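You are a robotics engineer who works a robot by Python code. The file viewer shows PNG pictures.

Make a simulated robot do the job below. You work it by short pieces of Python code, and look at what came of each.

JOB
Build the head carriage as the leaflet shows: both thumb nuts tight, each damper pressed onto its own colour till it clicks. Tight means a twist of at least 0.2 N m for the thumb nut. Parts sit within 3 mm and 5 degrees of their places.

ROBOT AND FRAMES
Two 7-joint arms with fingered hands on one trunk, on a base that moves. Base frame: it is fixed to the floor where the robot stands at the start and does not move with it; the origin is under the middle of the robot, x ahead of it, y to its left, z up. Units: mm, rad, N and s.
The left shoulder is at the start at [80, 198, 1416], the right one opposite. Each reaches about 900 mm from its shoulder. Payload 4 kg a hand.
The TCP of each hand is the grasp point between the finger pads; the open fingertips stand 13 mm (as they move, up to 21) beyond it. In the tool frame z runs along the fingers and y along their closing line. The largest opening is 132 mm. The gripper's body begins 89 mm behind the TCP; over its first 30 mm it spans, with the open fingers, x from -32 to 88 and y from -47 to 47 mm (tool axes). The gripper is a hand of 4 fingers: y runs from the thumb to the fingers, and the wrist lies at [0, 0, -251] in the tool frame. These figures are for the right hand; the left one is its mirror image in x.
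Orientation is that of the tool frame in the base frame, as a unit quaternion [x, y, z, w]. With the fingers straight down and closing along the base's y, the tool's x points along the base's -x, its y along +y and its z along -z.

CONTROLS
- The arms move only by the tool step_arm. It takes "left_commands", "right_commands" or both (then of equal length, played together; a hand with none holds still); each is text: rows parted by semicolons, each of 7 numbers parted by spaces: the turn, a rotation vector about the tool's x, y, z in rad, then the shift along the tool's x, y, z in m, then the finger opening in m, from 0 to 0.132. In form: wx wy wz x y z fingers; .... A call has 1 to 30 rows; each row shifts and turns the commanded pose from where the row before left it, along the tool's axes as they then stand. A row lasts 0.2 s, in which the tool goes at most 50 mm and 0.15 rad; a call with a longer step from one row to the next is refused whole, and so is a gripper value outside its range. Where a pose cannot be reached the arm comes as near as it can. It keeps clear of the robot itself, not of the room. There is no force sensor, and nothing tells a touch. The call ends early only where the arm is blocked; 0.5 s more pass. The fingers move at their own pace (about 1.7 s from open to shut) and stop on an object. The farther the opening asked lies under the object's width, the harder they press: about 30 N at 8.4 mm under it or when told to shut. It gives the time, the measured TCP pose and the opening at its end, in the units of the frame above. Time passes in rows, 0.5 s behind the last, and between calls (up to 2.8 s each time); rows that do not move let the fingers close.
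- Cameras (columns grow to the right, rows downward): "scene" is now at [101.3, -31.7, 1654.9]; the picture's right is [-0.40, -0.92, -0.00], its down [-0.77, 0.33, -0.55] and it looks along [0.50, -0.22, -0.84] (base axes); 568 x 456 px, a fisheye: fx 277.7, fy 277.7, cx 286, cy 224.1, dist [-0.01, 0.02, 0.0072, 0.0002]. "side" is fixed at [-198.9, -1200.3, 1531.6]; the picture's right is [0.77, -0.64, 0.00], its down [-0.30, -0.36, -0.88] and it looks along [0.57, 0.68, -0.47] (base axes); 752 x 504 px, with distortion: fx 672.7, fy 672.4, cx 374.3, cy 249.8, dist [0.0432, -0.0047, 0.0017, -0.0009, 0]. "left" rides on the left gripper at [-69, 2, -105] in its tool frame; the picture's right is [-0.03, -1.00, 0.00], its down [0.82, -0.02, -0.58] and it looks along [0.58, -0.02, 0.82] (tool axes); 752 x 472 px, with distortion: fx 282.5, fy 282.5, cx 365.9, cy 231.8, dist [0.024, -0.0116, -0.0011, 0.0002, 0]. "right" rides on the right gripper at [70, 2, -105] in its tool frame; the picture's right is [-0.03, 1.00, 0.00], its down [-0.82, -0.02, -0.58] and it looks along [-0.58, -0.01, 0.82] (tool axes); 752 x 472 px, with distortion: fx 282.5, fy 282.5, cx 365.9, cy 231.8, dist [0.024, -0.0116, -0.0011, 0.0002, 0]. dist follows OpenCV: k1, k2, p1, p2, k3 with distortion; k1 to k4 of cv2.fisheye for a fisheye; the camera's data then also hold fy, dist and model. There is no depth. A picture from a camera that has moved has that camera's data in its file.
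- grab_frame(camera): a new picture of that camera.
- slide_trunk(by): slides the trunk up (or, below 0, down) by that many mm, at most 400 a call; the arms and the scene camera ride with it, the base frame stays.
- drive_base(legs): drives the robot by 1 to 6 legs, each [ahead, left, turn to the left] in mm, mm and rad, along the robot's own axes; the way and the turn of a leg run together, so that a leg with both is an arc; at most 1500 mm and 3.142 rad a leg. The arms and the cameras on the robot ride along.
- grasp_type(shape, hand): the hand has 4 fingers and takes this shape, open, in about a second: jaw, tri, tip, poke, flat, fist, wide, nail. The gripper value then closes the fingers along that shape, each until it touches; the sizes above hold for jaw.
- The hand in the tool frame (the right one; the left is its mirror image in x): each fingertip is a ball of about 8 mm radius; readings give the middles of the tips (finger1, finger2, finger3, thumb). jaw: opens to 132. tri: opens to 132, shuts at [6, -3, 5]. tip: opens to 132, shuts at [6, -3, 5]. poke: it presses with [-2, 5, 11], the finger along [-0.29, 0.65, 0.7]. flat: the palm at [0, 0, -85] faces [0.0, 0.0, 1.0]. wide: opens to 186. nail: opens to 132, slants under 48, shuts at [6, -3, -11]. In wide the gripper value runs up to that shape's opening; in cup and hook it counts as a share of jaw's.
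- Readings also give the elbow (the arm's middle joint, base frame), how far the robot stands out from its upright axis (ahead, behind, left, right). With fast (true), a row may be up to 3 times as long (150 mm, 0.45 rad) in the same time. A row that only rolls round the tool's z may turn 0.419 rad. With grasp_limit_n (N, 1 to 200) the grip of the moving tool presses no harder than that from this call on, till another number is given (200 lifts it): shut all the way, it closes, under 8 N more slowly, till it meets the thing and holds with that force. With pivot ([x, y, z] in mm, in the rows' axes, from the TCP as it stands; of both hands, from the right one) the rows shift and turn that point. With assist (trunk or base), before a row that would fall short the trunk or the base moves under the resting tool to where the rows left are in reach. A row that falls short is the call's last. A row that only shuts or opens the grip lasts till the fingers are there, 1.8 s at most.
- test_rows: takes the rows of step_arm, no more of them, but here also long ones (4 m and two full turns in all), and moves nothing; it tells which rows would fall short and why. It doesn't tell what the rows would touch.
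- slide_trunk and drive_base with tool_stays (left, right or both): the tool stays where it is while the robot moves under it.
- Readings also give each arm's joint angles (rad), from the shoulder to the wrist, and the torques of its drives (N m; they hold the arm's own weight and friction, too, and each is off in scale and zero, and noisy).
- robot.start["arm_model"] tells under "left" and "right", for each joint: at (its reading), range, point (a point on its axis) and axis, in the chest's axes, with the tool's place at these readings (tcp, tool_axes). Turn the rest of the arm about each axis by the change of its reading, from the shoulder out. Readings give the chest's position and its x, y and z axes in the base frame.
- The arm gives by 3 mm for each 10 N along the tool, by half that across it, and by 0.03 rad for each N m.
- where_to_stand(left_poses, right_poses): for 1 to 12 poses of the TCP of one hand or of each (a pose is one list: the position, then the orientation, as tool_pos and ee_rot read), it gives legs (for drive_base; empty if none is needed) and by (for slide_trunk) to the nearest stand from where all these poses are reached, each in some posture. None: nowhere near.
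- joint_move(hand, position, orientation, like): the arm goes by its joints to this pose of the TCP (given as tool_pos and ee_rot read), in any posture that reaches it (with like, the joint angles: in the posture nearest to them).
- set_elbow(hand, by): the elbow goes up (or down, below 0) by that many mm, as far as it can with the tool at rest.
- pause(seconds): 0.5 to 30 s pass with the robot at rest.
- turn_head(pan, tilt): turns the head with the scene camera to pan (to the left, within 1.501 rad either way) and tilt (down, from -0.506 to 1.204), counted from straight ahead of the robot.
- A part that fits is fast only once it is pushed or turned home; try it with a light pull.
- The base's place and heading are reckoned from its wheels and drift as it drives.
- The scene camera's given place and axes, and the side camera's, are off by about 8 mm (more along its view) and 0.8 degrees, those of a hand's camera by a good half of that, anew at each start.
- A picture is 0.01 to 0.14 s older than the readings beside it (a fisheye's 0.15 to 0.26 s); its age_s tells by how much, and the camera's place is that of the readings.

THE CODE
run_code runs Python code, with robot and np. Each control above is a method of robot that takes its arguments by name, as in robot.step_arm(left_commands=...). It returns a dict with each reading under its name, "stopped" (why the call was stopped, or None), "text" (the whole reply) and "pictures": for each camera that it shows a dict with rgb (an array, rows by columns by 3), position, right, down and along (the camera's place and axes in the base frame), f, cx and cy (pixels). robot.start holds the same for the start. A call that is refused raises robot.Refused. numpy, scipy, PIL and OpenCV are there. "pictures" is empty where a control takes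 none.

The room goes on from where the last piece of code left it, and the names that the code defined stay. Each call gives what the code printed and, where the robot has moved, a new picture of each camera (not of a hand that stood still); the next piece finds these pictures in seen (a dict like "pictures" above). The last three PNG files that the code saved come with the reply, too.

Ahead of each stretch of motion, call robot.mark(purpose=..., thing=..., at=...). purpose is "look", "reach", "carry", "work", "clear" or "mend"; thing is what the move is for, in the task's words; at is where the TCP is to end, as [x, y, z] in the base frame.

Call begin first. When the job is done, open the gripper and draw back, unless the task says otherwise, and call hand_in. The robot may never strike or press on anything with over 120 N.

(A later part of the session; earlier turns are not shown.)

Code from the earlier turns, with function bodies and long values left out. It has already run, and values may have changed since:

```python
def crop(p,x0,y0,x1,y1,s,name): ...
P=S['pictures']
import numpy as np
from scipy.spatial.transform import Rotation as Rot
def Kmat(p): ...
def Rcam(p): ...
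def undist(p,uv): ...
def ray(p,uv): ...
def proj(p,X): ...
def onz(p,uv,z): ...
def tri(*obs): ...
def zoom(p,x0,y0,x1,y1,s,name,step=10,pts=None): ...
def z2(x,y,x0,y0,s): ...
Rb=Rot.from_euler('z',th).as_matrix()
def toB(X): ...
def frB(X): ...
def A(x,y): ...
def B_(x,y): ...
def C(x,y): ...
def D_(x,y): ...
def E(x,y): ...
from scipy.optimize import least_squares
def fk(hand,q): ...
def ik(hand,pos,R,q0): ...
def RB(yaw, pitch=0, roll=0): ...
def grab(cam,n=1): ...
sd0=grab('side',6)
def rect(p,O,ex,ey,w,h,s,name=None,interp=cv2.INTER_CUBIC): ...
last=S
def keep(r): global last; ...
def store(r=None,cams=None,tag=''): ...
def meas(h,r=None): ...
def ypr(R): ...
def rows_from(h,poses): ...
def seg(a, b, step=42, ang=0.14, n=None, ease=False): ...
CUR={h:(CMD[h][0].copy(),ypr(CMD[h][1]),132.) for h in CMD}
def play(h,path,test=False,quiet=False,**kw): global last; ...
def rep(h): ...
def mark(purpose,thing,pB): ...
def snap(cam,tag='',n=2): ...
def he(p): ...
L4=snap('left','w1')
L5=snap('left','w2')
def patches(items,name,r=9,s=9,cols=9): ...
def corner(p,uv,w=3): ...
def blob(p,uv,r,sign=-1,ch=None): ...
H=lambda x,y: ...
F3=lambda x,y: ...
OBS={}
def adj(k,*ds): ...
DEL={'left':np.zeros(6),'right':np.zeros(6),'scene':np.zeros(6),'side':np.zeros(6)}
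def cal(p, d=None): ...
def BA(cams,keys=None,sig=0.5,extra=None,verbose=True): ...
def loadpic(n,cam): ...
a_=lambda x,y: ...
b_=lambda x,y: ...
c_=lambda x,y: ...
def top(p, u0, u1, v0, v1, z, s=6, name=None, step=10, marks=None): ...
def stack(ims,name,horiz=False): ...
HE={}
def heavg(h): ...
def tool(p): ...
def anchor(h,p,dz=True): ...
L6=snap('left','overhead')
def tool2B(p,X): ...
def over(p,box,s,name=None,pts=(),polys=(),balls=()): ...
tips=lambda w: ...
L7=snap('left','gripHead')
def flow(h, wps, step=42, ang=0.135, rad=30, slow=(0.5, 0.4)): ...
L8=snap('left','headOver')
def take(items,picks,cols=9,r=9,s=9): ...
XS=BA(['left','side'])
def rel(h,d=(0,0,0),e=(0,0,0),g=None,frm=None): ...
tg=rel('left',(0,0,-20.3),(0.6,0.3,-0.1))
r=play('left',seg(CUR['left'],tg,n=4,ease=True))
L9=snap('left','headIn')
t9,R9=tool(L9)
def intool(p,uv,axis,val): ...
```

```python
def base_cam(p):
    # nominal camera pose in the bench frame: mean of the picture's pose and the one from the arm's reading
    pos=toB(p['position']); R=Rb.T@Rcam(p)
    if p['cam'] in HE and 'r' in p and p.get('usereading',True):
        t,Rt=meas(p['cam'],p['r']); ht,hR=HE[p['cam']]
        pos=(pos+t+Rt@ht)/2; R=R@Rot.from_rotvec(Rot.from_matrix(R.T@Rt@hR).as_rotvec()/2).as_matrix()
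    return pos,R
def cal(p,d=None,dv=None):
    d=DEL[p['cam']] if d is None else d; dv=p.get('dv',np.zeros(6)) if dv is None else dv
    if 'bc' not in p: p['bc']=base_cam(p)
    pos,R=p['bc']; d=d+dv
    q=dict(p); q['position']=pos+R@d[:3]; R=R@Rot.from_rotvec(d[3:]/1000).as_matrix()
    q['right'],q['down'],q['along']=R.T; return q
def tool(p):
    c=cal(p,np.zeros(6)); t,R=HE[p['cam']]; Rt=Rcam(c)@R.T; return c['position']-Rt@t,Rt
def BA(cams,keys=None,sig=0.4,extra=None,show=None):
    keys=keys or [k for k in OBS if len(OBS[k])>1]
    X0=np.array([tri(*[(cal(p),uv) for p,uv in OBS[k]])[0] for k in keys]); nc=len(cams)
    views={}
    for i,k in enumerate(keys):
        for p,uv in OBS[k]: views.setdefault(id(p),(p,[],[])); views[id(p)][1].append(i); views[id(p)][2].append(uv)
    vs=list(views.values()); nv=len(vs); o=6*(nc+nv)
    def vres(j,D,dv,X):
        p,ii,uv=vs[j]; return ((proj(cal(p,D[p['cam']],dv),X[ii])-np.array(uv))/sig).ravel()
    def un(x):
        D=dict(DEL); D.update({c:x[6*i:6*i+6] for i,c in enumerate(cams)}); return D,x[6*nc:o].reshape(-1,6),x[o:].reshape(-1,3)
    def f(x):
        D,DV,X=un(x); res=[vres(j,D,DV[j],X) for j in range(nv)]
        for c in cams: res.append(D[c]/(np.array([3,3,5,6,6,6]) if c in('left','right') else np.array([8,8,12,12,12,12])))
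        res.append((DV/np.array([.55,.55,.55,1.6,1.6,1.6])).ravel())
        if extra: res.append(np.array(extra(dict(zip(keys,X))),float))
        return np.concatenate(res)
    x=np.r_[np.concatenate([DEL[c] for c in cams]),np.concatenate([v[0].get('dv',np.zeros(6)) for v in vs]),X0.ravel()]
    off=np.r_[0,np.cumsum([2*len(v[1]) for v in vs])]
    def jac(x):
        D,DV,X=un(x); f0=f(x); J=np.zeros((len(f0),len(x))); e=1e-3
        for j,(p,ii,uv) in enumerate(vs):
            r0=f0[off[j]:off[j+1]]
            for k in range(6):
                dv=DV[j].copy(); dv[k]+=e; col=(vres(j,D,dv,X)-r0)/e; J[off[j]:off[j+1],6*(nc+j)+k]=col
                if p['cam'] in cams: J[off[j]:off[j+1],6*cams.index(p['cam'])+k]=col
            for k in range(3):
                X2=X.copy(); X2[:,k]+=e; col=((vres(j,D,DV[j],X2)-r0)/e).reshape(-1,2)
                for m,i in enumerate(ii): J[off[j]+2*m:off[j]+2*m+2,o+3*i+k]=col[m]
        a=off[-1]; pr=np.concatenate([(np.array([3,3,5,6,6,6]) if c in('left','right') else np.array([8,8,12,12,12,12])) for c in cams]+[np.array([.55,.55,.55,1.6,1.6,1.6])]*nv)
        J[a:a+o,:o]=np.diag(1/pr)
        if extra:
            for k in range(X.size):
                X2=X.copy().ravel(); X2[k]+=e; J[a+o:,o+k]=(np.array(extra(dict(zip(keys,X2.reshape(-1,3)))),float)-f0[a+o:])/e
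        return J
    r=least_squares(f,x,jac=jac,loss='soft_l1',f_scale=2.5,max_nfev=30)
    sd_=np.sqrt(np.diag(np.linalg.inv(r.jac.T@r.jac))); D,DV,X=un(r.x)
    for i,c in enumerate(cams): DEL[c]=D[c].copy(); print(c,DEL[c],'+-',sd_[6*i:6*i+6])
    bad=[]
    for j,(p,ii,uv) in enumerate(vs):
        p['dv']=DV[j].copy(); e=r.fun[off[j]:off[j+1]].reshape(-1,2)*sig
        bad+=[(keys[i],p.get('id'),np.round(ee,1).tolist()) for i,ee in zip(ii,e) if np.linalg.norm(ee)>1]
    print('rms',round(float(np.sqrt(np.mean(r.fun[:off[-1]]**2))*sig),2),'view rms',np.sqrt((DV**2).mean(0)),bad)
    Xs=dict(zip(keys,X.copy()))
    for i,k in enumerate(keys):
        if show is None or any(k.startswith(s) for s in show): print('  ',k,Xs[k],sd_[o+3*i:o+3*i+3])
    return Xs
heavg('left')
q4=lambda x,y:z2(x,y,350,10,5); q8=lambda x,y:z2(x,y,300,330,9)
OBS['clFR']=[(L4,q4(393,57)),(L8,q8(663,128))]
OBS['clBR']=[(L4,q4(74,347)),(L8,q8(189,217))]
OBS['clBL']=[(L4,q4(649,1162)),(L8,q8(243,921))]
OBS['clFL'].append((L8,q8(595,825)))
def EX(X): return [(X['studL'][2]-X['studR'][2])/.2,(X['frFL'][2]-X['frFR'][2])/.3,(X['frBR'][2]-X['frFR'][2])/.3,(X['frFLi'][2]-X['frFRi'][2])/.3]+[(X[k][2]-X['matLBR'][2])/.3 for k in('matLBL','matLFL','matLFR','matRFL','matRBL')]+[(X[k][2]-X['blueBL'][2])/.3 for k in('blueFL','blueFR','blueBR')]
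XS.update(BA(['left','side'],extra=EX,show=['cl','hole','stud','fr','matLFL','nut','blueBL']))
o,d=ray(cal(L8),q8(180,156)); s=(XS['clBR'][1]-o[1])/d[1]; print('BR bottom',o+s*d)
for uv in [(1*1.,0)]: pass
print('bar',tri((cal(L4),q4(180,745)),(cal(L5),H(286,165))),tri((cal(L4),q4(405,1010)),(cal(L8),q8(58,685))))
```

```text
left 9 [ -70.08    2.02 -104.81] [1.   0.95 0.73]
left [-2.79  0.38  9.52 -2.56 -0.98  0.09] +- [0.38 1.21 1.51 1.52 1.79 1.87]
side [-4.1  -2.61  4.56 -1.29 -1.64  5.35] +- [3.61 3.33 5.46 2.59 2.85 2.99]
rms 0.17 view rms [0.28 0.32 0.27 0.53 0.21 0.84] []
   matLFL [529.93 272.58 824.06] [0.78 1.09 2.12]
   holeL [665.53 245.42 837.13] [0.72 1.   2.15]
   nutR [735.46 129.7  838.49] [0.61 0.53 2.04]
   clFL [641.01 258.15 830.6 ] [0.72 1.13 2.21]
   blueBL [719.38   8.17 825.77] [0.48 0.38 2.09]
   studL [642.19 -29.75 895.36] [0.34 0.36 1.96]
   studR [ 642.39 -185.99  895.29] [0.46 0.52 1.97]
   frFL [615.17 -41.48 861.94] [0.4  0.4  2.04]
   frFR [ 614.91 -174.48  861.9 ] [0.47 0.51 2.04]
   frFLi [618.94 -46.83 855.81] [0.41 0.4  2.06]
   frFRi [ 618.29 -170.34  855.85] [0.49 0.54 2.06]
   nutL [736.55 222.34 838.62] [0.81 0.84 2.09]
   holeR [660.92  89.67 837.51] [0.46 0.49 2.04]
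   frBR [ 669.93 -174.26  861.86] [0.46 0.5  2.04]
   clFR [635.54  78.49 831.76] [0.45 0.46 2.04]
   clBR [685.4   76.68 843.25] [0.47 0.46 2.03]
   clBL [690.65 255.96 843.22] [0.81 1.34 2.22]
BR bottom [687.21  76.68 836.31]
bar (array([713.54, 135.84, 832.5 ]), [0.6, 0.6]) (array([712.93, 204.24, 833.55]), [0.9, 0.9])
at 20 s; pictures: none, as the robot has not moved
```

```python
def camtool(h,d,he_=None):
    t,R=he_ or HE[h]; q=dict(P[h]); q['position']=t+R@d[:3]; R2=R@Rot.from_rotvec(d[3:]/1000).as_matrix(); q['right'],q['down'],q['along']=R2.T; return q
old=camtool('left',np.array([-2.27,1.26,8.69,-2.65,-3.85,.45]),(np.array([-69.4,1.95,-104.9]),HE['left'][1]))
TIP={'left':proj(old,tips(132))+np.array([[0,-2.5],[0,-1.5],[0,-.7],[0,-.3]])}; print(TIP)
_BA=BA
import inspect
def tipres(c,d): return ((proj(camtool(c,d),tips(132))-TIP[c])/1.2).ravel() if c in TIP else np.zeros(0)
def BA(cams,keys=None,sig=0.4,extra=None,show=None):
    keys=keys or [k for k in OBS if len(OBS[k])>1]
    X0=np.array([tri(*[(cal(p),uv) for p,uv in OBS[k]])[0] for k in keys]); nc=len(cams)
    views={}
    for i,k in enumerate(keys):
        for p,uv in OBS[k]: views.setdefault(id(p),(p,[],[])); views[id(p)][1].append(i); views[id(p)][2].append(uv)
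    vs=list(views.values()); nv=len(vs); o=6*(nc+nv); sv=np.array([.55,.55,.55,1.6,1.6,1.6])
    def vres(j,D,dv,X):
        p,ii,uv=vs[j]; return ((proj(cal(p,D[p['cam']],dv),X[ii])-np.array(uv))/sig).ravel()
    def un(x):
        D=dict(DEL); D.update({c:x[6*i:6*i+6] for i,c in enumerate(cams)}); return D,x[6*nc:o].reshape(-1,6),x[o:].reshape(-1,3)
    def pri(x):
        D,DV,X=un(x); res=[(DV/sv).ravel()]
        for c in cams: res+=[D[c]/(np.array([3,3,6,6,6,6]) if c in('left','right') else np.array([8,8,12,12,12,12])),tipres(c,D[c])]
        if extra: res.append(np.array(extra(dict(zip(keys,X))),float))
        return np.concatenate(res)
    def f(x):
        D,DV,X=un(x); return np.concatenate([vres(j,D,DV[j],X) for j in range(nv)]+[pri(x)])
    x=np.r_[np.concatenate([DEL[c] for c in cams]),np.concatenate([v[0].get('dv',np.zeros(6)) for v in vs]),X0.ravel()]
    off=np.r_[0,np.cumsum([2*len(v[1]) for v in vs])]; Jp=[]
    def jac(x):
        D,DV,X=un(x); f0=f(x); J=np.zeros((len(f0),len(x))); e=1e-3
        for j,(p,ii,uv) in enumerate(vs):
            r0=f0[off[j]:off[j+1]]
            for k in range(6):
                dv=DV[j].copy(); dv[k]+=e; col=(vres(j,D,dv,X)-r0)/e; J[off[j]:off[j+1],6*(nc+j)+k]=col
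                if p['cam'] in cams: J[off[j]:off[j+1],6*cams.index(p['cam'])+k]=col
            for k in range(3):
                X2=X.copy(); X2[:,k]+=e; col=((vres(j,D,DV[j],X2)-r0)/e).reshape(-1,2)
                for m,i in enumerate(ii): J[off[j]+2*m:off[j]+2*m+2,o+3*i+k]=col[m]
        if not Jp: Jp.append(np.array([(pri(x+e*np.eye(len(x))[k])-f0[off[-1]:])/e for k in range(len(x))]).T)
        J[off[-1]:]=Jp[0]; return J
    r=least_squares(f,x,jac=jac,loss='soft_l1',f_scale=2.5,max_nfev=30)
    sd_=np.sqrt(np.diag(np.linalg.inv(r.jac.T@r.jac))); D,DV,X=un(r.x)
    for i,c in enumerate(cams): DEL[c]=D[c].copy(); print(c,DEL[c],'+-',sd_[6*i:6*i+6],'tip',tipres(c,DEL[c])*1.2)
    bad=[]
    for j,(p,ii,uv) in enumerate(vs):
        p['dv']=DV[j].copy(); e=r.fun[off[j]:off[j+1]].reshape(-1,2)*sig
        bad+=[(keys[i],p.get('id'),np.round(ee,1).tolist()) for i,ee in zip(ii,e) if np.linalg.norm(ee)>1]
    print('rms',round(float(np.sqrt(np.mean(r.fun[:off[-1]]**2))*sig),2),'view rms',np.sqrt((DV**2).mean(0)),bad)
    for i,k in enumerate(keys):
        if show is None or any(k.startswith(s) for s in show): print('  ',k,X[i],sd_[o+3*i:o+3*i+3])
    return dict(zip(keys,X.copy()))
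XS.update(BA(['left','side'],extra=EX,show=['cl','hole','stud','fr','matLFL','nut','blueBL','pad']))
o,d=ray(cal(L8),q8(180,156)); s=(XS['clBR'][1]-o[1])/d[1]; print('BR bottom',o+s*d)
o,d=ray(cal(L8),q8(30,330)); s=(132-o[1])/d[1]; print('bar foot',o+s*d)
print(camtool('left',DEL['left'])['position'])
```

```text
{'left': array([[563.88, 174.04],
       [182.69, 166.48],
       [530.37, 247.77],
       [210.59, 241.79]])}
left [-2.61  2.21  8.65 -1.69 -2.05  1.4 ] +- [0.28 0.32 0.35 1.44 1.53 1.4 ] tip [-0.47  1.98  0.9   1.22 -0.25  0.03  0.65 -0.03]
side [-5.89 -4.04  2.45 -1.35 -0.61  6.39] +- [3.28 3.15 5.44 2.57 2.66 2.89] tip []
rms 0.17 view rms [0.29 0.49 0.34 0.43 0.32 0.77] []
   matLFL [529.99 273.79 825.29] [0.59 1.04 0.88]
   holeL [665.86 246.41 838.3 ] [0.54 0.96 0.96]
   nutR [735.72 130.23 839.8 ] [0.53 0.49 0.81]
   clFL [641.32 259.23 831.73] [0.52 1.09 1.07]
   padW_b [588.19 126.93 851.58] [0.34 0.46 1.17]
   padK_b [582.79 227.01 851.8 ] [0.44 1.15 1.33]
   padK_f [549.07 226.82 849.99] [0.63 1.37 1.59]
   blueBL [719.41   8.38 827.05] [0.45 0.37 0.95]
   studL [642.05 -29.62 897.09] [0.3  0.37 0.68]
   studR [ 641.97 -185.87  897.  ] [0.41 0.53 0.7 ]
   frFL [615.01 -41.27 863.69] [0.37 0.4  0.86]
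   frFR [ 614.57 -174.2   863.64] [0.43 0.51 0.87]
   frFLi [618.78 -46.62 857.52] [0.38 0.4  0.9 ]
   frFRi [ 617.94 -170.14  857.56] [0.45 0.53 0.92]
   nutL [736.97 223.07 839.89] [0.68 0.81 0.85]
   holeR [660.96  90.23 838.87] [0.37 0.46 0.83]
   frBR [ 669.59 -174.06  863.61] [0.42 0.52 0.89]
   clFR [635.5   79.06 833.11] [0.35 0.44 0.86]
   clBR [685.47  77.16 844.64] [0.39 0.44 0.82]
   clBL [691.07 256.87 844.41] [0.64 1.32 1.1 ]
BR bottom [687.3   77.16 837.69]
bar foot [711.36 132.   826.13]
[-63.22   4.46 -99.03]
at 20 s; pictures: none, as the robot has not moved
```

```python
mark('clear','print head',CUR['left'][0]+[0,0,55])
o=rel('left',g=56.)
r=play('left',[o],grasp_limit_n=30); print(r['left_fingertips'])
mark('reach','clamp plate',(662.6,155.2,843.5))
p0=CUR['left'][0]; clG=np.array([662.6,155.2,843.5]); clE=(268.2,10,0); zt=RB(*clE)[:,2]
path=flow('left',[((p0[0]-2,p0[1],937),(270,0,0),56.),((655,150,930),clE,64.),(clG-30*zt,clE,64.)],rad=35)
r=play('left',path); print(r['left_fingertips'])
L10=snap('left','overClamp'); t,R=tool(L10); print(t,ypr(R))
over(L10,(180,0,580,330),4,'a.png',polys=[[XS[k] for k in('clFR','clBR','clBL','clFL')]],pts=[XS['holeL'],XS['holeR']])
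```

```text
t 21.0 left pos [ 641.7  -108.84  876.5 ] ypr [-89.84   0.69  -0.24] err [-2.1  -0.24  1.8 ] rot [-0.14 -0.39  0.06] w 54.0 
   q [-0.4, 0.257, -0.126, 1.669, 2.34, 2.239, 2.745] tq [1.1, 15.64, 10.99, 7.07, -0.25, -1.11, -0.12]
[[-17.7, 30.3, 3.3], [17.5, 35.3, 4.8], [17.5, -33.8, 5.3], [-17.7, -34.9, 5.0]]
t 23.5 left pos [654.12 155.92 871.3 ] ypr [-92.03   9.73  -0.12] err [-3.27  0.72 -1.74] rot [-0.08  0.27 -0.23] w 64.0 
   q [0.295, 0.105, -0.077, 1.778, 2.524, 2.012, 2.152] tq [-0.37, 11.43, 9.8, 7.4, 0.19, -0.06, -0.08]
[[-17.8, 39.7, 4.5], [17.6, 40.4, 6.0], [17.8, -39.8, 5.9], [-18.0, -38.9, 5.0]]
[655.16 156.27 871.64] [-92.05   9.71  -0.1 ]
at 24 s; pictures: scene, left, side, a.png
```

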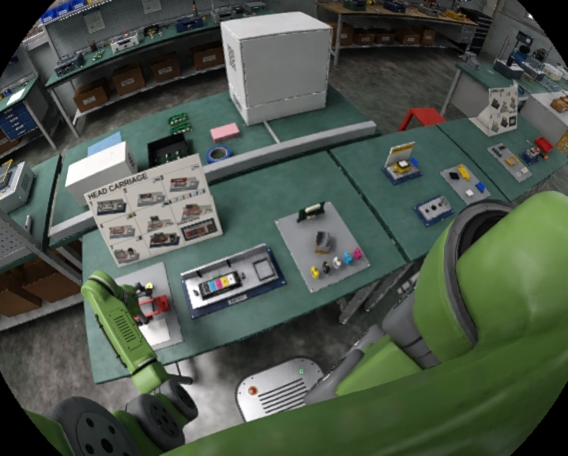

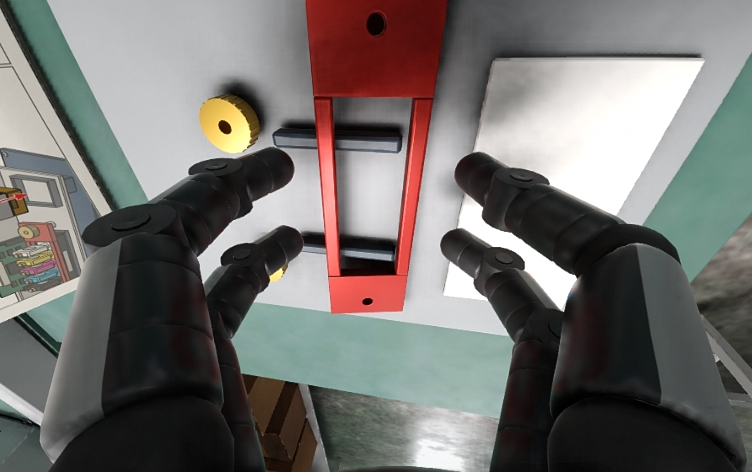

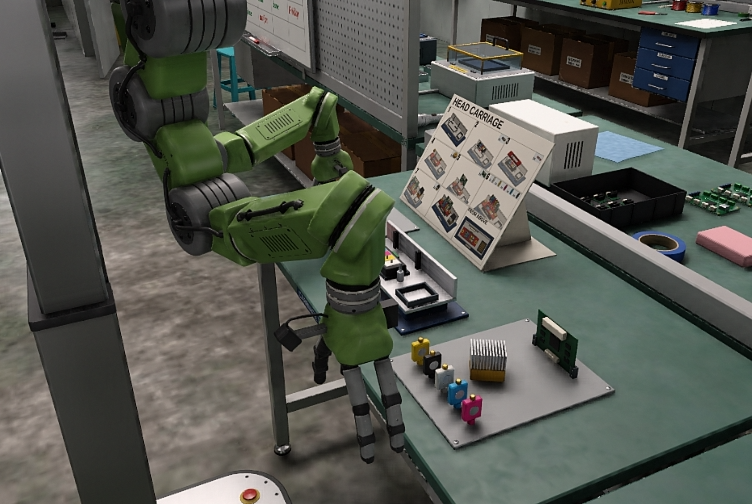

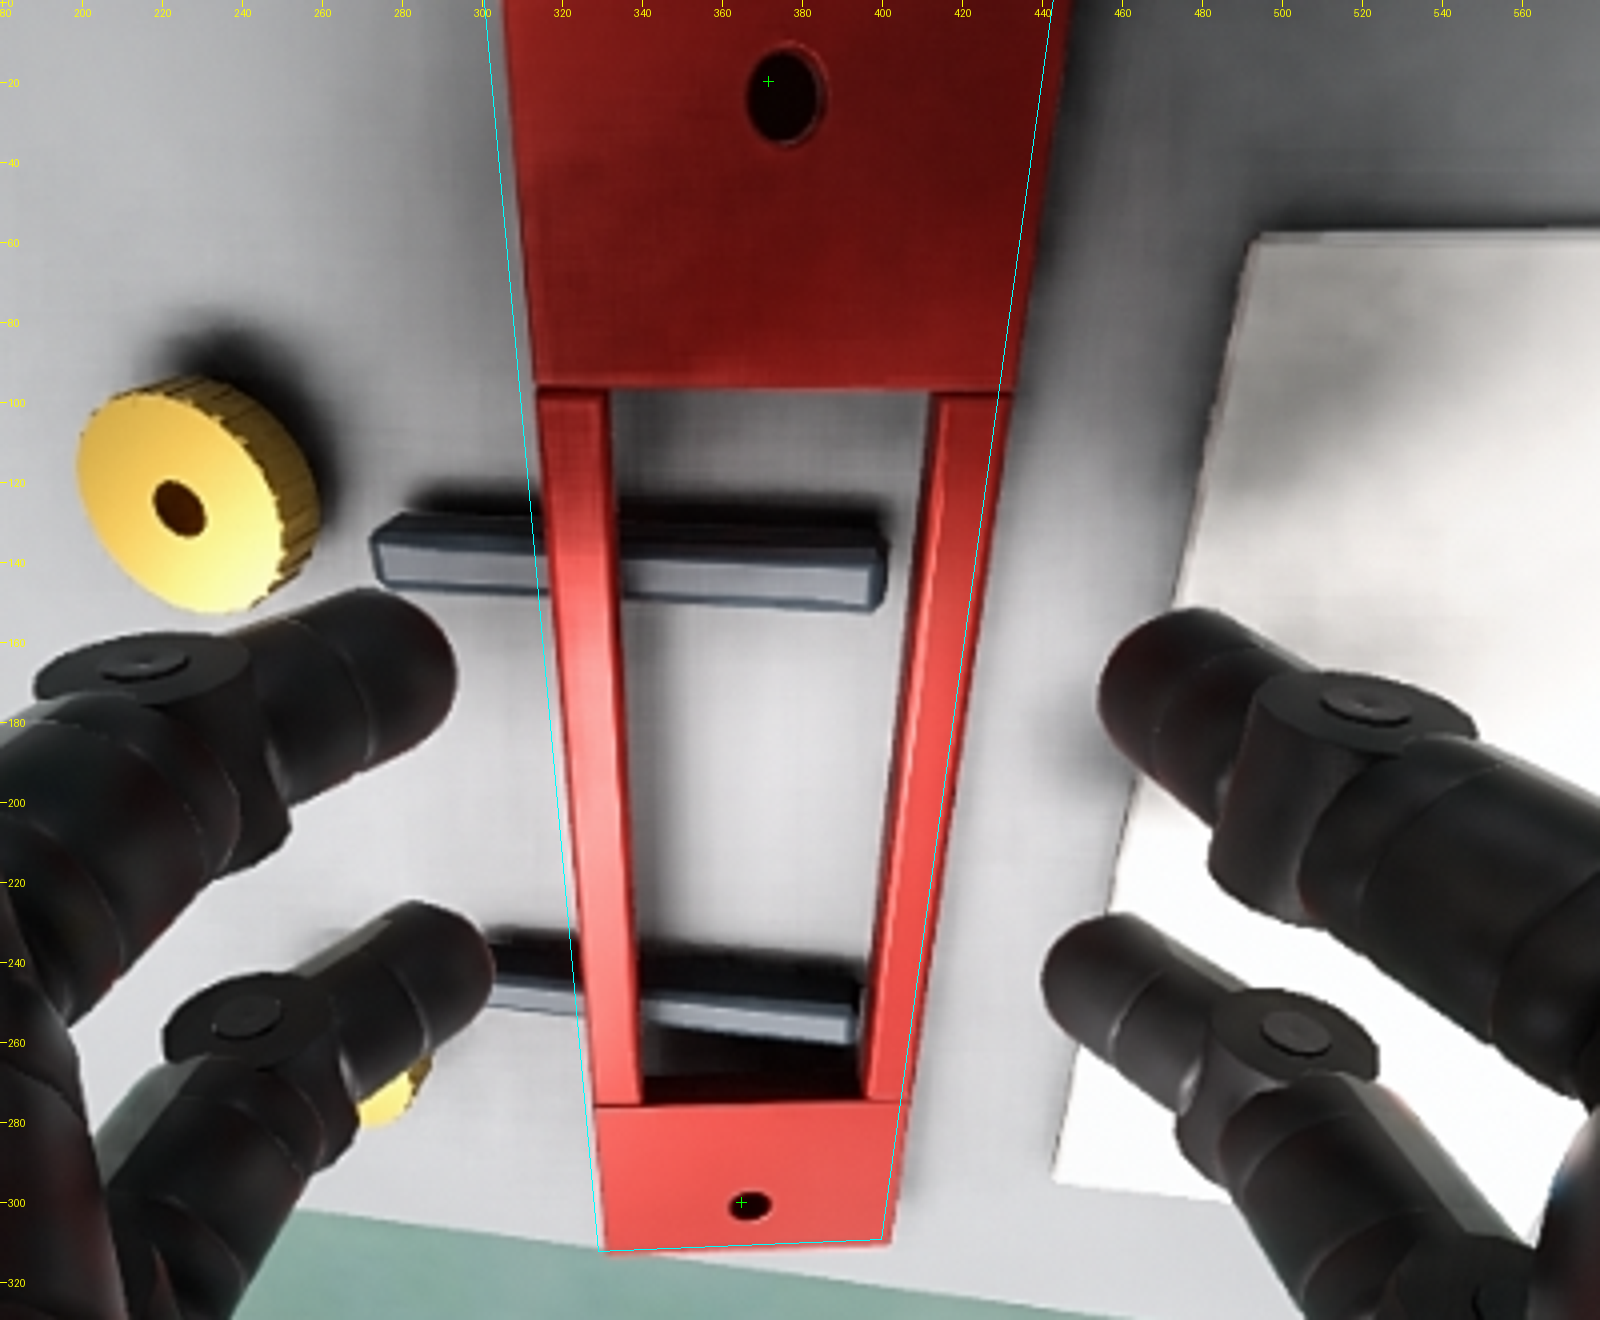

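```python
q=lambda x,y:z2(x,y,180,0,4)
OBS['holeR'].append((L10,blob(L10,q(785,96),17,ch=[1,0,0]))); OBS['holeL'].append((L10,blob(L10,q(750,1205),8,ch=[1,0,0]))); OBS['nutR'].append((L10,blob(L10,q(180,508),11,ch=[0,1,0])))
OBS['clFL'].append((L10,q(891,1243))); OBS['clBL'].append((L10,q(604,1255)))
XS.update(BA(['left','side'],extra=EX,show=['cl','hole','matLFL','nut']))
t,R=tool(L10); print(t,ypr(R))
def aim(h,p,pos,e,g=None):
    # command that brings the tool, now where picture p puts it, to pos, e
    t,R=tool(p); ee=ypr(R); ee[0]+=360*np.round((CUR[h][1][0]-ee[0])/360)
    return rel(h,np.array(pos,float)-t,np.array(e,float)-ee,g)
c=(XS['holeL']+XS['holeR'])/2; print(c)
clG=np.array([c[0]-1.0,c[1]-13,c[2]+4.8]); tg=aim('left',L10,clG,clE); print(clG,tg)
r=play('left',seg(CUR['left'],tg,n=3,ease=True)+[(tg[0],tg[1],30.)],grasp_limit_n=20); print(r['left_fingertips'])
L11=snap('left','gripClamp'); t,R=tool(L11); print(t,ypr(R))
over(L11,(180,0,580,380),3,'a.png',polys=[[XS[k] for k in('clFR','clBR','clBL','clFL')]],pts=[XS['holeL'],XS['holeR']])
```

```text
left [-2.67  2.14  8.64 -1.64 -1.53  0.8 ] +- [0.28 0.33 0.35 1.44 1.51 1.39] tip [-0.53  2.31  0.91  1.28 -0.34  0.27  0.59  0.03]
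side [-5.09 -3.84  2.02 -1.3  -1.25  5.99] +- [3.26 3.15 5.36 2.57 2.64 2.88] tip []
rms 0.17 view rms [0.44 0.48 0.34 0.41 0.46 0.74] []
   matLFL [529.64 273.86 825.16] [0.57 1.01 0.86]
   holeL [665.52 246.45 838.24] [0.5  0.92 0.91]
   nutR [735.46 130.37 839.68] [0.51 0.44 0.78]
   clFL [640.82 259.11 831.81] [0.49 1.05 1.01]
   nutL [736.64 223.14 839.89] [0.67 0.79 0.84]
   holeR [660.7   90.64 838.48] [0.33 0.37 0.77]
   clFR [635.3   79.19 832.96] [0.35 0.42 0.83]
   clBR [685.28  77.32 844.5 ] [0.38 0.42 0.8 ]
   clBL [690.92 256.89 844.5 ] [0.6  1.27 1.06]
[656.26 155.63 871.84] [-92.07   9.77  -0.14]
[663.11 168.55 838.36]
[662.11 155.55 843.16] (array([663.24, 155.11, 844.37]), array([268.47,  10.23,   0.14]), 64.0)
t 25.1 left pos [661.76 155.59 846.4 ] ypr [-91.55   9.98  -0.13] err [-1.48  0.47  2.03] rot [-0.27  0.24 -0.02] w 43.5 
   q [0.291, 0.134, -0.11, 1.695, 2.59, 1.887, 2.222] tq [0.04, 10.26, 7.37, 5.68, 0.26, -0.25, 0.01]
[[-17.9, 32.2, 5.7], [17.4, 32.0, 5.5], [18.2, -31.9, 5.7], [-17.8, -31.1, 6.1]]
[661.83 155.92 846.46] [-91.59   9.9   -0.19]
at 25 s; pictures: scene, left, side, a.png
```

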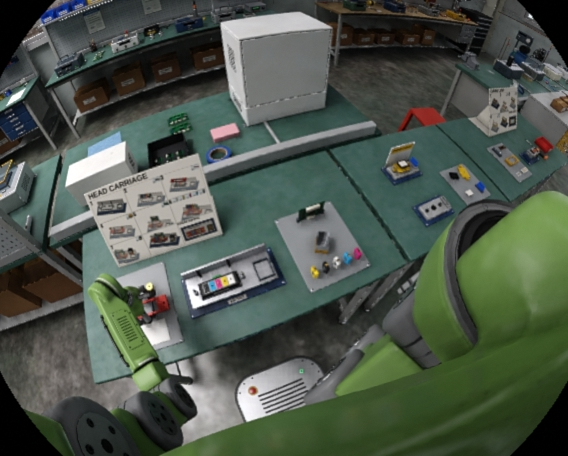

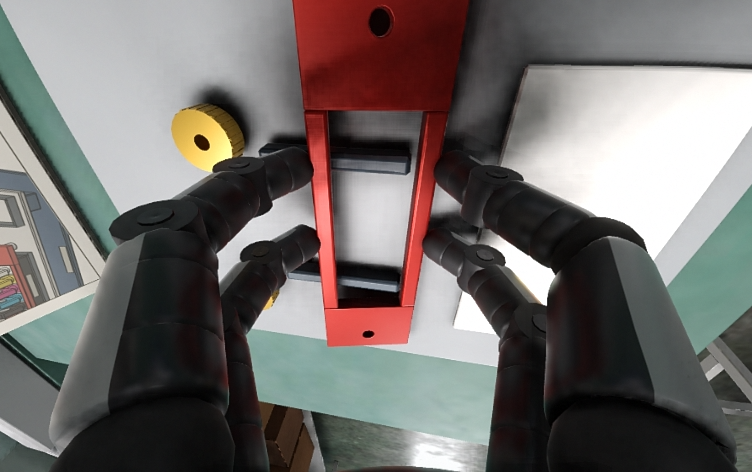

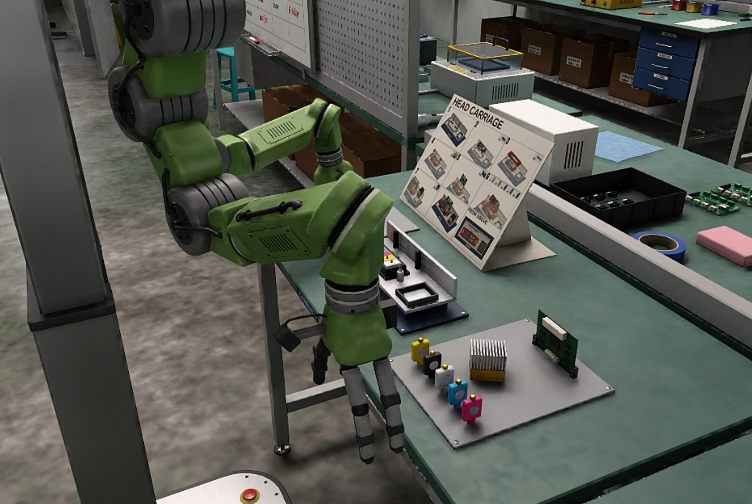

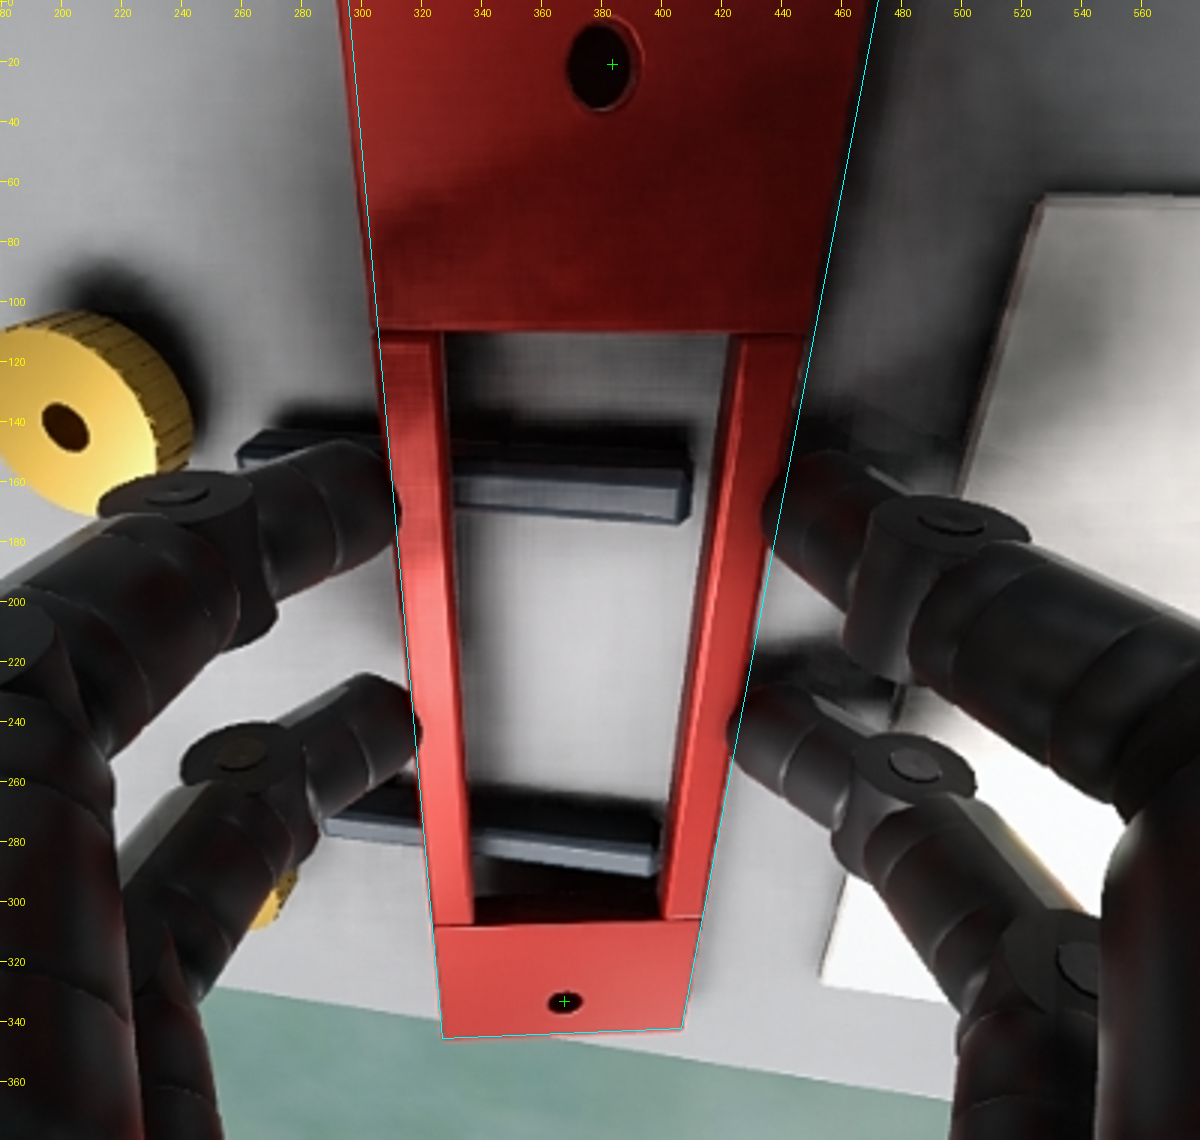

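```python
mark('mend','clamp plate',(662.3,168,842.4))
tg=rel('left',(0.8,12.5,-1.0),(0,-2.2,0),58.)
r=play('left',[rel('left',g=58.)]+seg(CUR['left'],tg,n=2)); print(r['left_fingertips'])
L12=snap('left','regrip'); t,R=tool(L12); print(t,ypr(R)); print(tool2B(L12,r['left_fingertips']))
over(L12,(180,100,580,380),4,'a.png',polys=[[XS[k] for k in('clFR','clBR','clBL','clFL')]],pts=[XS['holeL'],XS['holeR']])
```

```text
t 27.0 left pos [663.05 167.42 845.5 ] ypr [-91.51   7.83   0.11] err [-0.99 -0.19  2.13] rot [-0.03  0.2   0.02] w 53.1 
   q [0.311, 0.171, -0.11, 1.648, 2.56, 1.922, 2.189] tq [0.02, 10.08, 6.97, 5.26, -0.13, -0.04, -0.09]
[[-18.2, 35.6, 6.4], [17.7, 35.0, 4.3], [18.1, -34.4, 4.7], [-18.3, -33.8, 5.5]]
[663.4  167.37 844.5 ] [-91.42   7.8    0.1 ]
[[699.08 148.3  842.9 ]
 [699.09 184.2  845.08]
 [630.41 186.34 835.27]
 [630.22 149.93 834.37]]
at 27 s; pictures: scene, left, side, a.png
```

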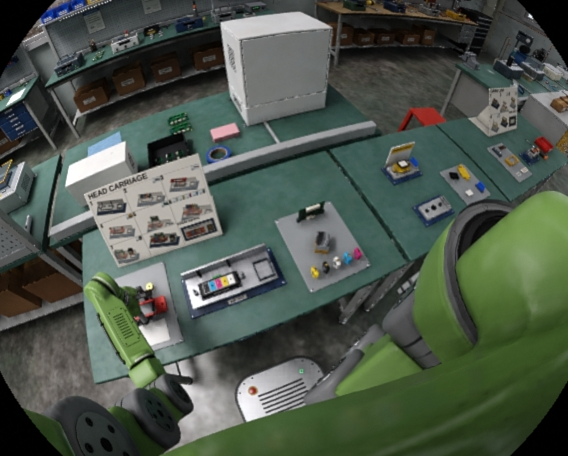

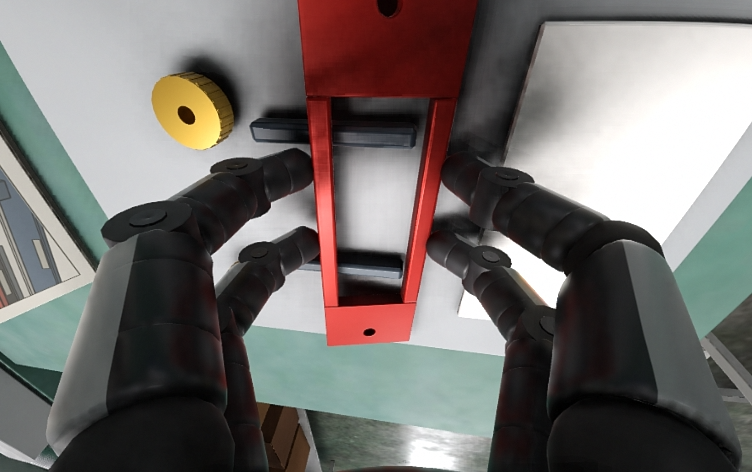

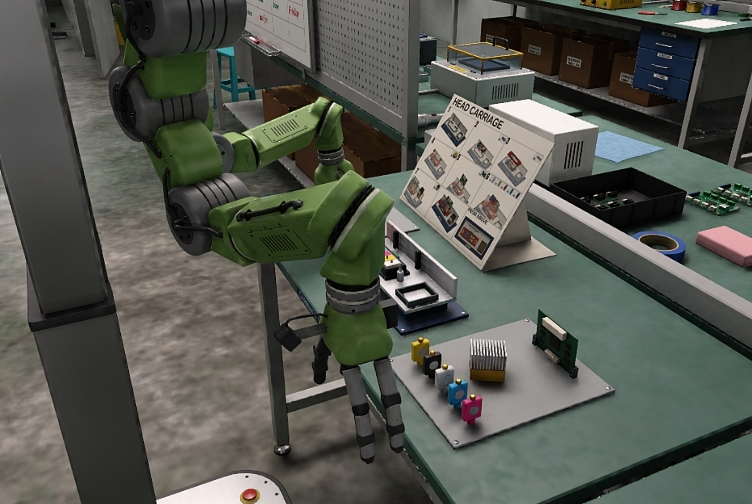

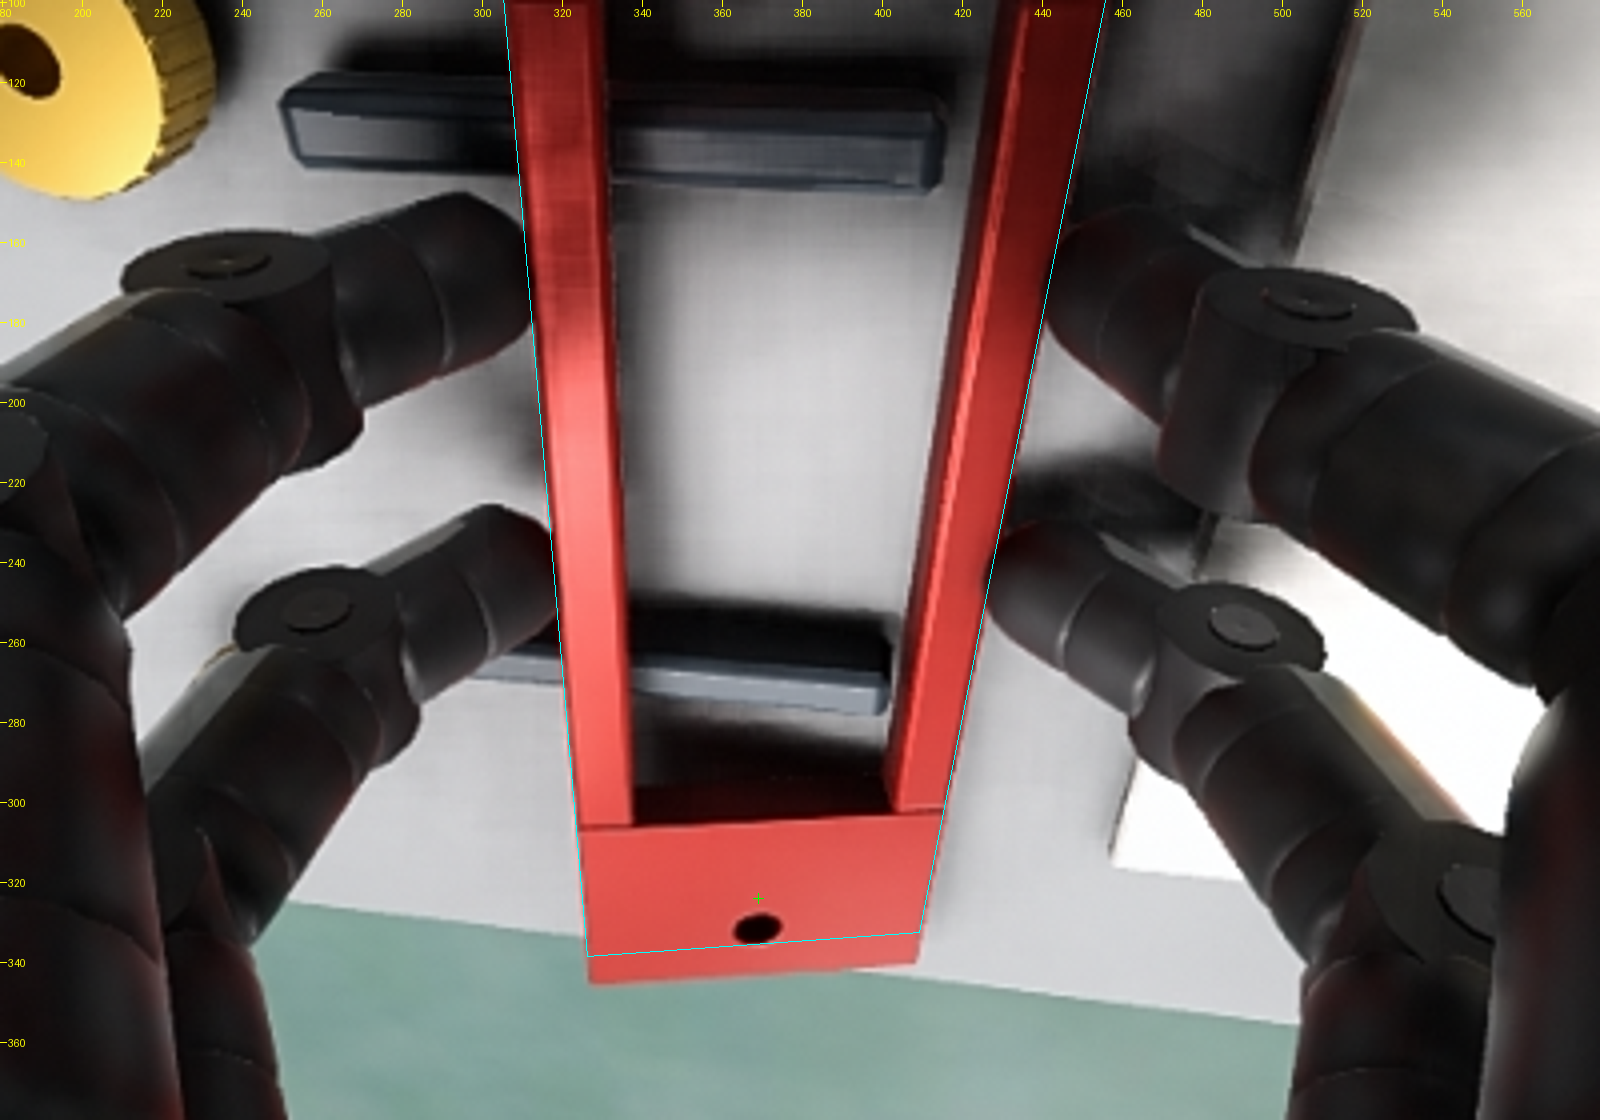

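```python
mark('carry','clamp plate',(643,-116,890))
c0=rel('left',g=30.)
r=play('left',[c0],grasp_limit_n=14); print(r['left_fingertips'])
L13=snap('left','regripped')
r=play('left',seg(CUR['left'],rel('left',(0,0,16)),n=3)); print(r['left_fingertips'])
L14=snap('left','lifted'); t,R=tool(L14); print(t,ypr(R))
stack([over(L13,(250,0,510,380),3),over(L14,(250,0,510,380),3)],'a.png',True)
```

```text
t 27.7 left pos [662.27 168.04 843.6 ] ypr [-91.51   7.67   0.09] err [-1.78  0.42  0.23] rot [-0.05  0.36  0.02] w 46.7 
   q [0.311, 0.173, -0.11, 1.646, 2.559, 1.923, 2.187] tq [-0.21, 10.85, 7.96, 5.31, 0.11, -0.22, -0.06]
[[-18.4, 31.6, 5.8], [18.0, 32.2, 5.2], [17.6, -31.4, 4.9], [-19.1, -31.2, 5.5]]
t 29.0 left pos [662.18 167.19 858.9 ] ypr [-91.51   7.74   0.18] err [-1.86 -0.43 -0.47] rot [0.04 0.29 0.03] w 42.3 
   q [0.312, 0.157, -0.087, 1.686, 2.524, 1.99, 2.154] tq [-0.14, 14.32, 10.9, 7.44, 0.05, 0.01, -0.07]
[[-18.1, 27.6, 3.7], [18.4, 27.3, 4.0], [17.6, -28.7, 4.9], [-19.3, -27.1, 4.0]]
[662.23 167.63 858.88] [-91.47   7.79   0.18]
at 29 s; pictures: scene, left, side, a.png
```

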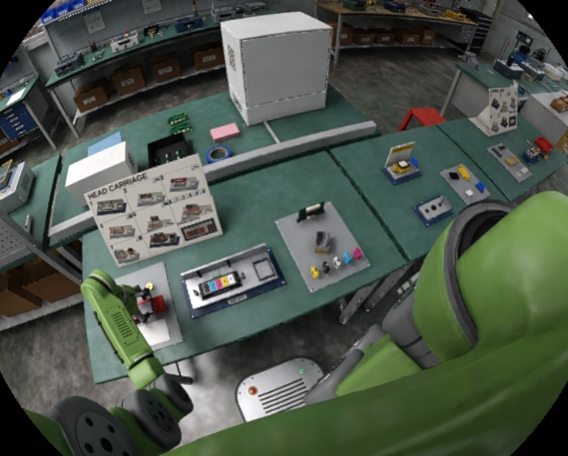

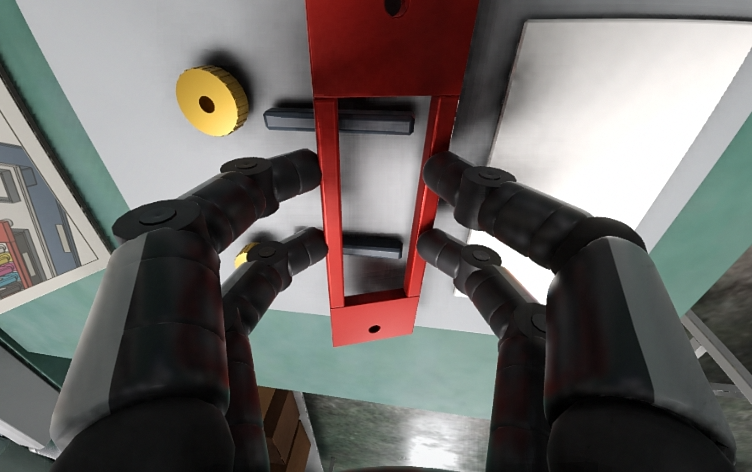

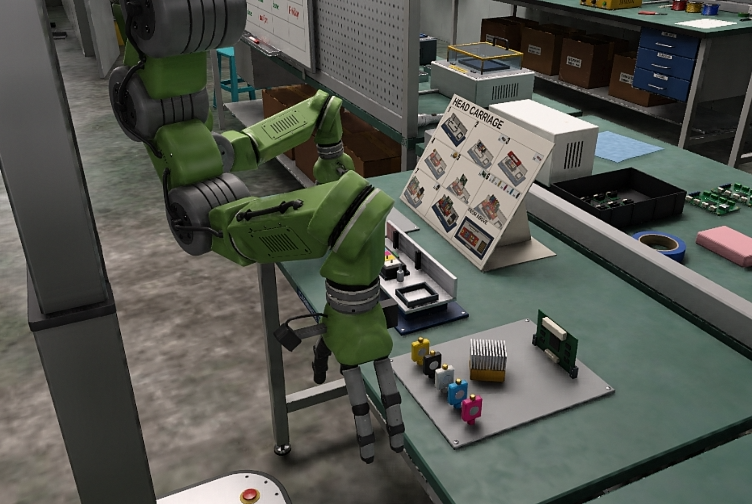

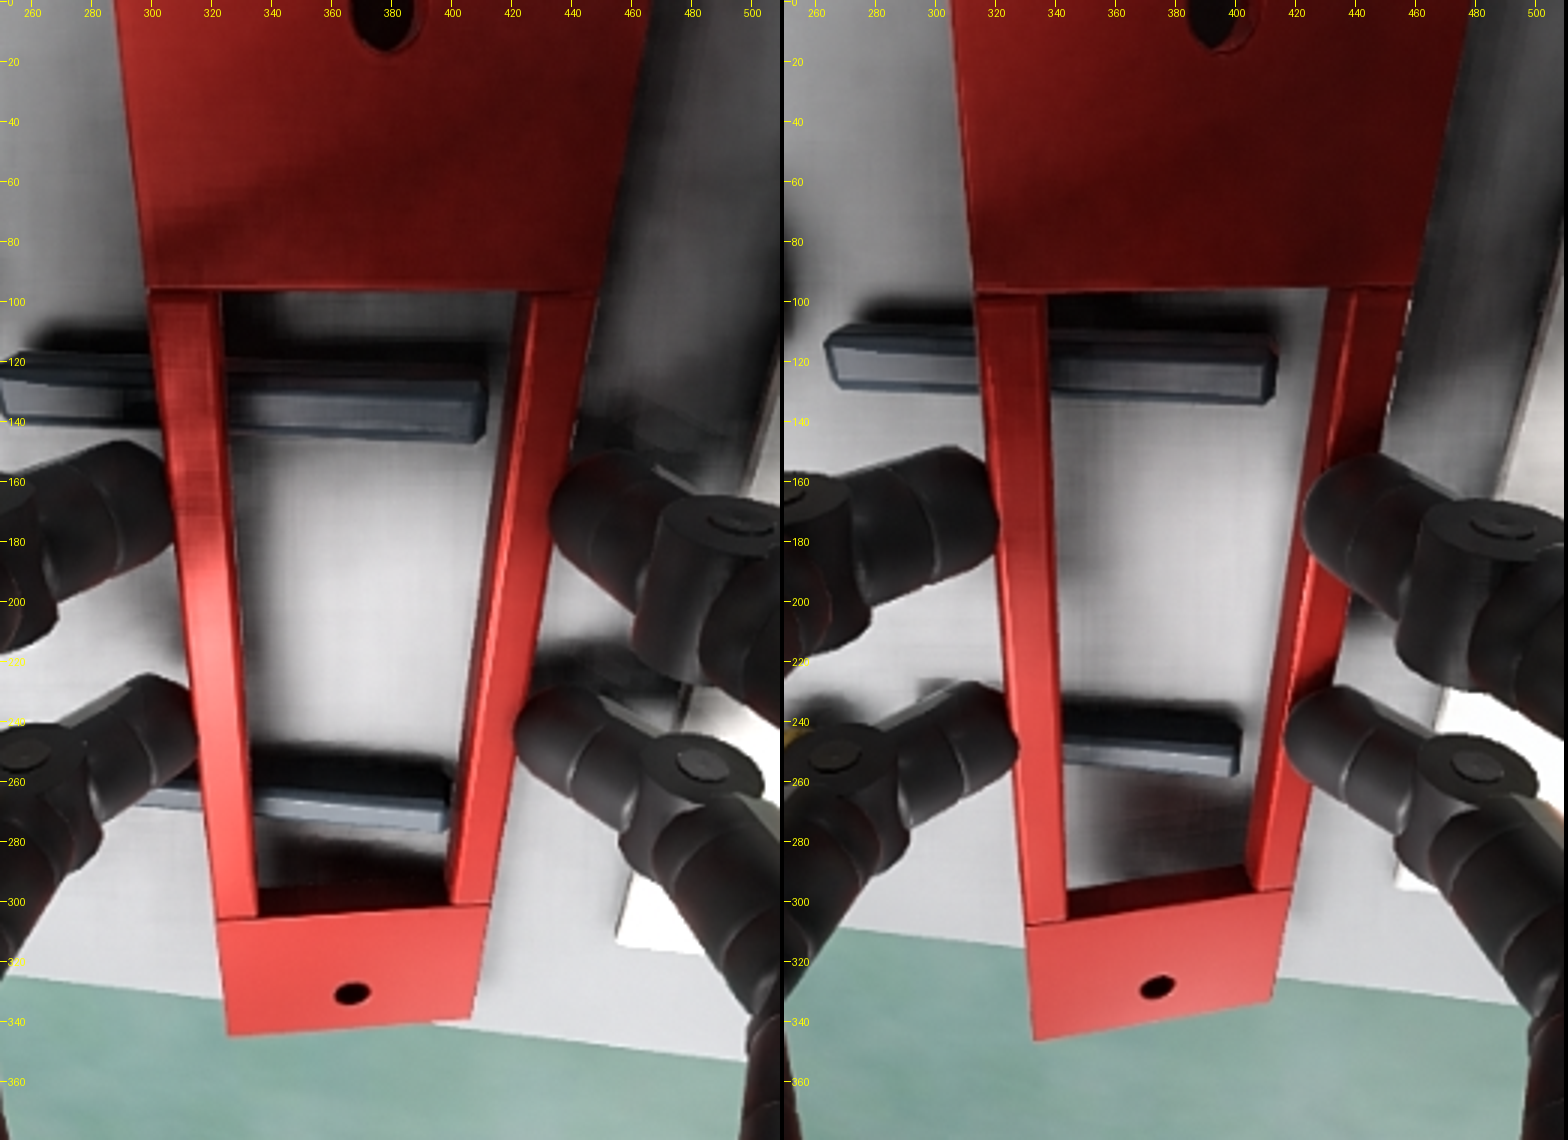

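```python
def pnp(p,model,uvs,x0):
    c=cal(p); M=np.array(model,float)
    def f(x): return (proj(c,M@Rot.from_euler('ZYX',x[3:],degrees=True).as_matrix().T+x[:3])-np.array(uvs)).ravel()
    r=least_squares(f,np.array(x0,float)); print('pose',r.x,'rms',np.sqrt(np.mean(r.fun**2)).round(2)); return r.x[:3],Rot.from_euler('ZYX',r.x[3:],degrees=True).as_matrix()
a1=lambda x,y:z2(x,y,250,0,3); a2=lambda x,y:z2(x-784,y,250,0,3)
CM=[(0,78,0),(25.7,90,0),(-25.7,90,0),(25.7,53,0),(-25.7,53,0),(25.7,-53,0),(-25.7,-53,0)]
for p,uv in((L13,[a1(352,993),a1(229,1036),a1(471,1019),a1(217,920),a1(489,903),a1(145,289),a1(598,291)]),(L14,[a2(1157,987),a2(1035,1041),a2(1272,998),a2(1026,926),a2(1292,887),a2(973,293),a2(1417,286)])):
    t,R=pnp(p,CM,uv,[663,175,840,-2,-13,0]); print(np.array([(25.7,0,0),(-25.7,0,0),(25.7,0,-6),(-25.7,0,-6)])@R.T+t)
print(tool2B(L14,last['left_fingertips']))
```

```text
pose [664.03 174.99 837.83  -1.25 -12.98  -0.16] rms 0.18
[[689.06 174.44 843.6 ]
 [638.99 175.53 832.06]
 [690.41 174.39 837.76]
 [640.34 175.49 826.21]]
pose [659.46 175.4  851.73  -1.25 -19.46  -1.08] rms 0.32
[[683.69 174.87 860.3 ]
 [635.24 175.93 843.17]
 [685.69 174.71 854.64]
 [637.23 175.77 837.51]]
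[[689.61 148.83 858.83]
 [690.28 185.33 858.73]
 [634.92 185.99 850.25]
 [635.44 149.06 851.12]]
at 29 s; pictures: none, as the robot has not moved
```

```python
tp,Rp=t,R
def place_cmd(h,p,tp,Rp,pos,Rdes,g=None):
    # command that brings a held part (pose tp,Rp in picture p) to pos,Rdes
    t,R=tool(p); dR=Rdes@Rp.T; R2=dR@R; t2=np.array(pos,float)+dR@(t-tp); e=ypr(R2); e[0]+=360*np.round((CUR[h][1][0]-e[0])/360)
    return aim(h,p,t2,e,g)
RE=lambda z,y=0,x=0: Rot.from_euler('ZYX',[z,y,x],degrees=True).as_matrix()
mark('mend','clamp plate',(680,166,850))
w=place_cmd('left',L14,tp,Rp,(678,174,848),RE(-1.25,-4)); tg=place_cmd('left',L14,tp,Rp,(679.5,174,842),RE(-1.25,-3)); print(w,tg)
r=play('left',seg(CUR['left'],w,n=4)+seg(w,tg,n=2)); print(r['left_fingertips'])
L15=snap('left','onbars'); t,R=tool(L15); print(t,ypr(R))
over(L15,(250,0,510,380),3,'a.png')
```

```text
(array([684.38, 166.07, 854.45]), array([268.45,  -7.41,   1.55]), 30.0) (array([685.99, 166.07, 848.36]), array([268.42,  -8.41,   1.57]), 30.0)
t 30.6 left pos [684.88 164.35 850.6 ] ypr [-91.89  -8.75   1.53] err [-1.1  -1.72  2.24] rot [-0.09  0.35 -0.3 ] w 42.6 
   q [0.234, 0.466, -0.126, 1.274, 2.309, 2.19, 2.101] tq [-1.54, 16.49, 9.82, 5.87, 0.32, 0.01, -0.11]
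[[-18.3, 27.0, 3.7], [18.4, 27.3, 4.0], [17.6, -28.7, 4.9], [-19.3, -27.1, 4.0]]
[685.27 165.13 851.35] [-91.87  -8.8    1.56]
at 31 s; pictures: scene, left, side, a.png
```

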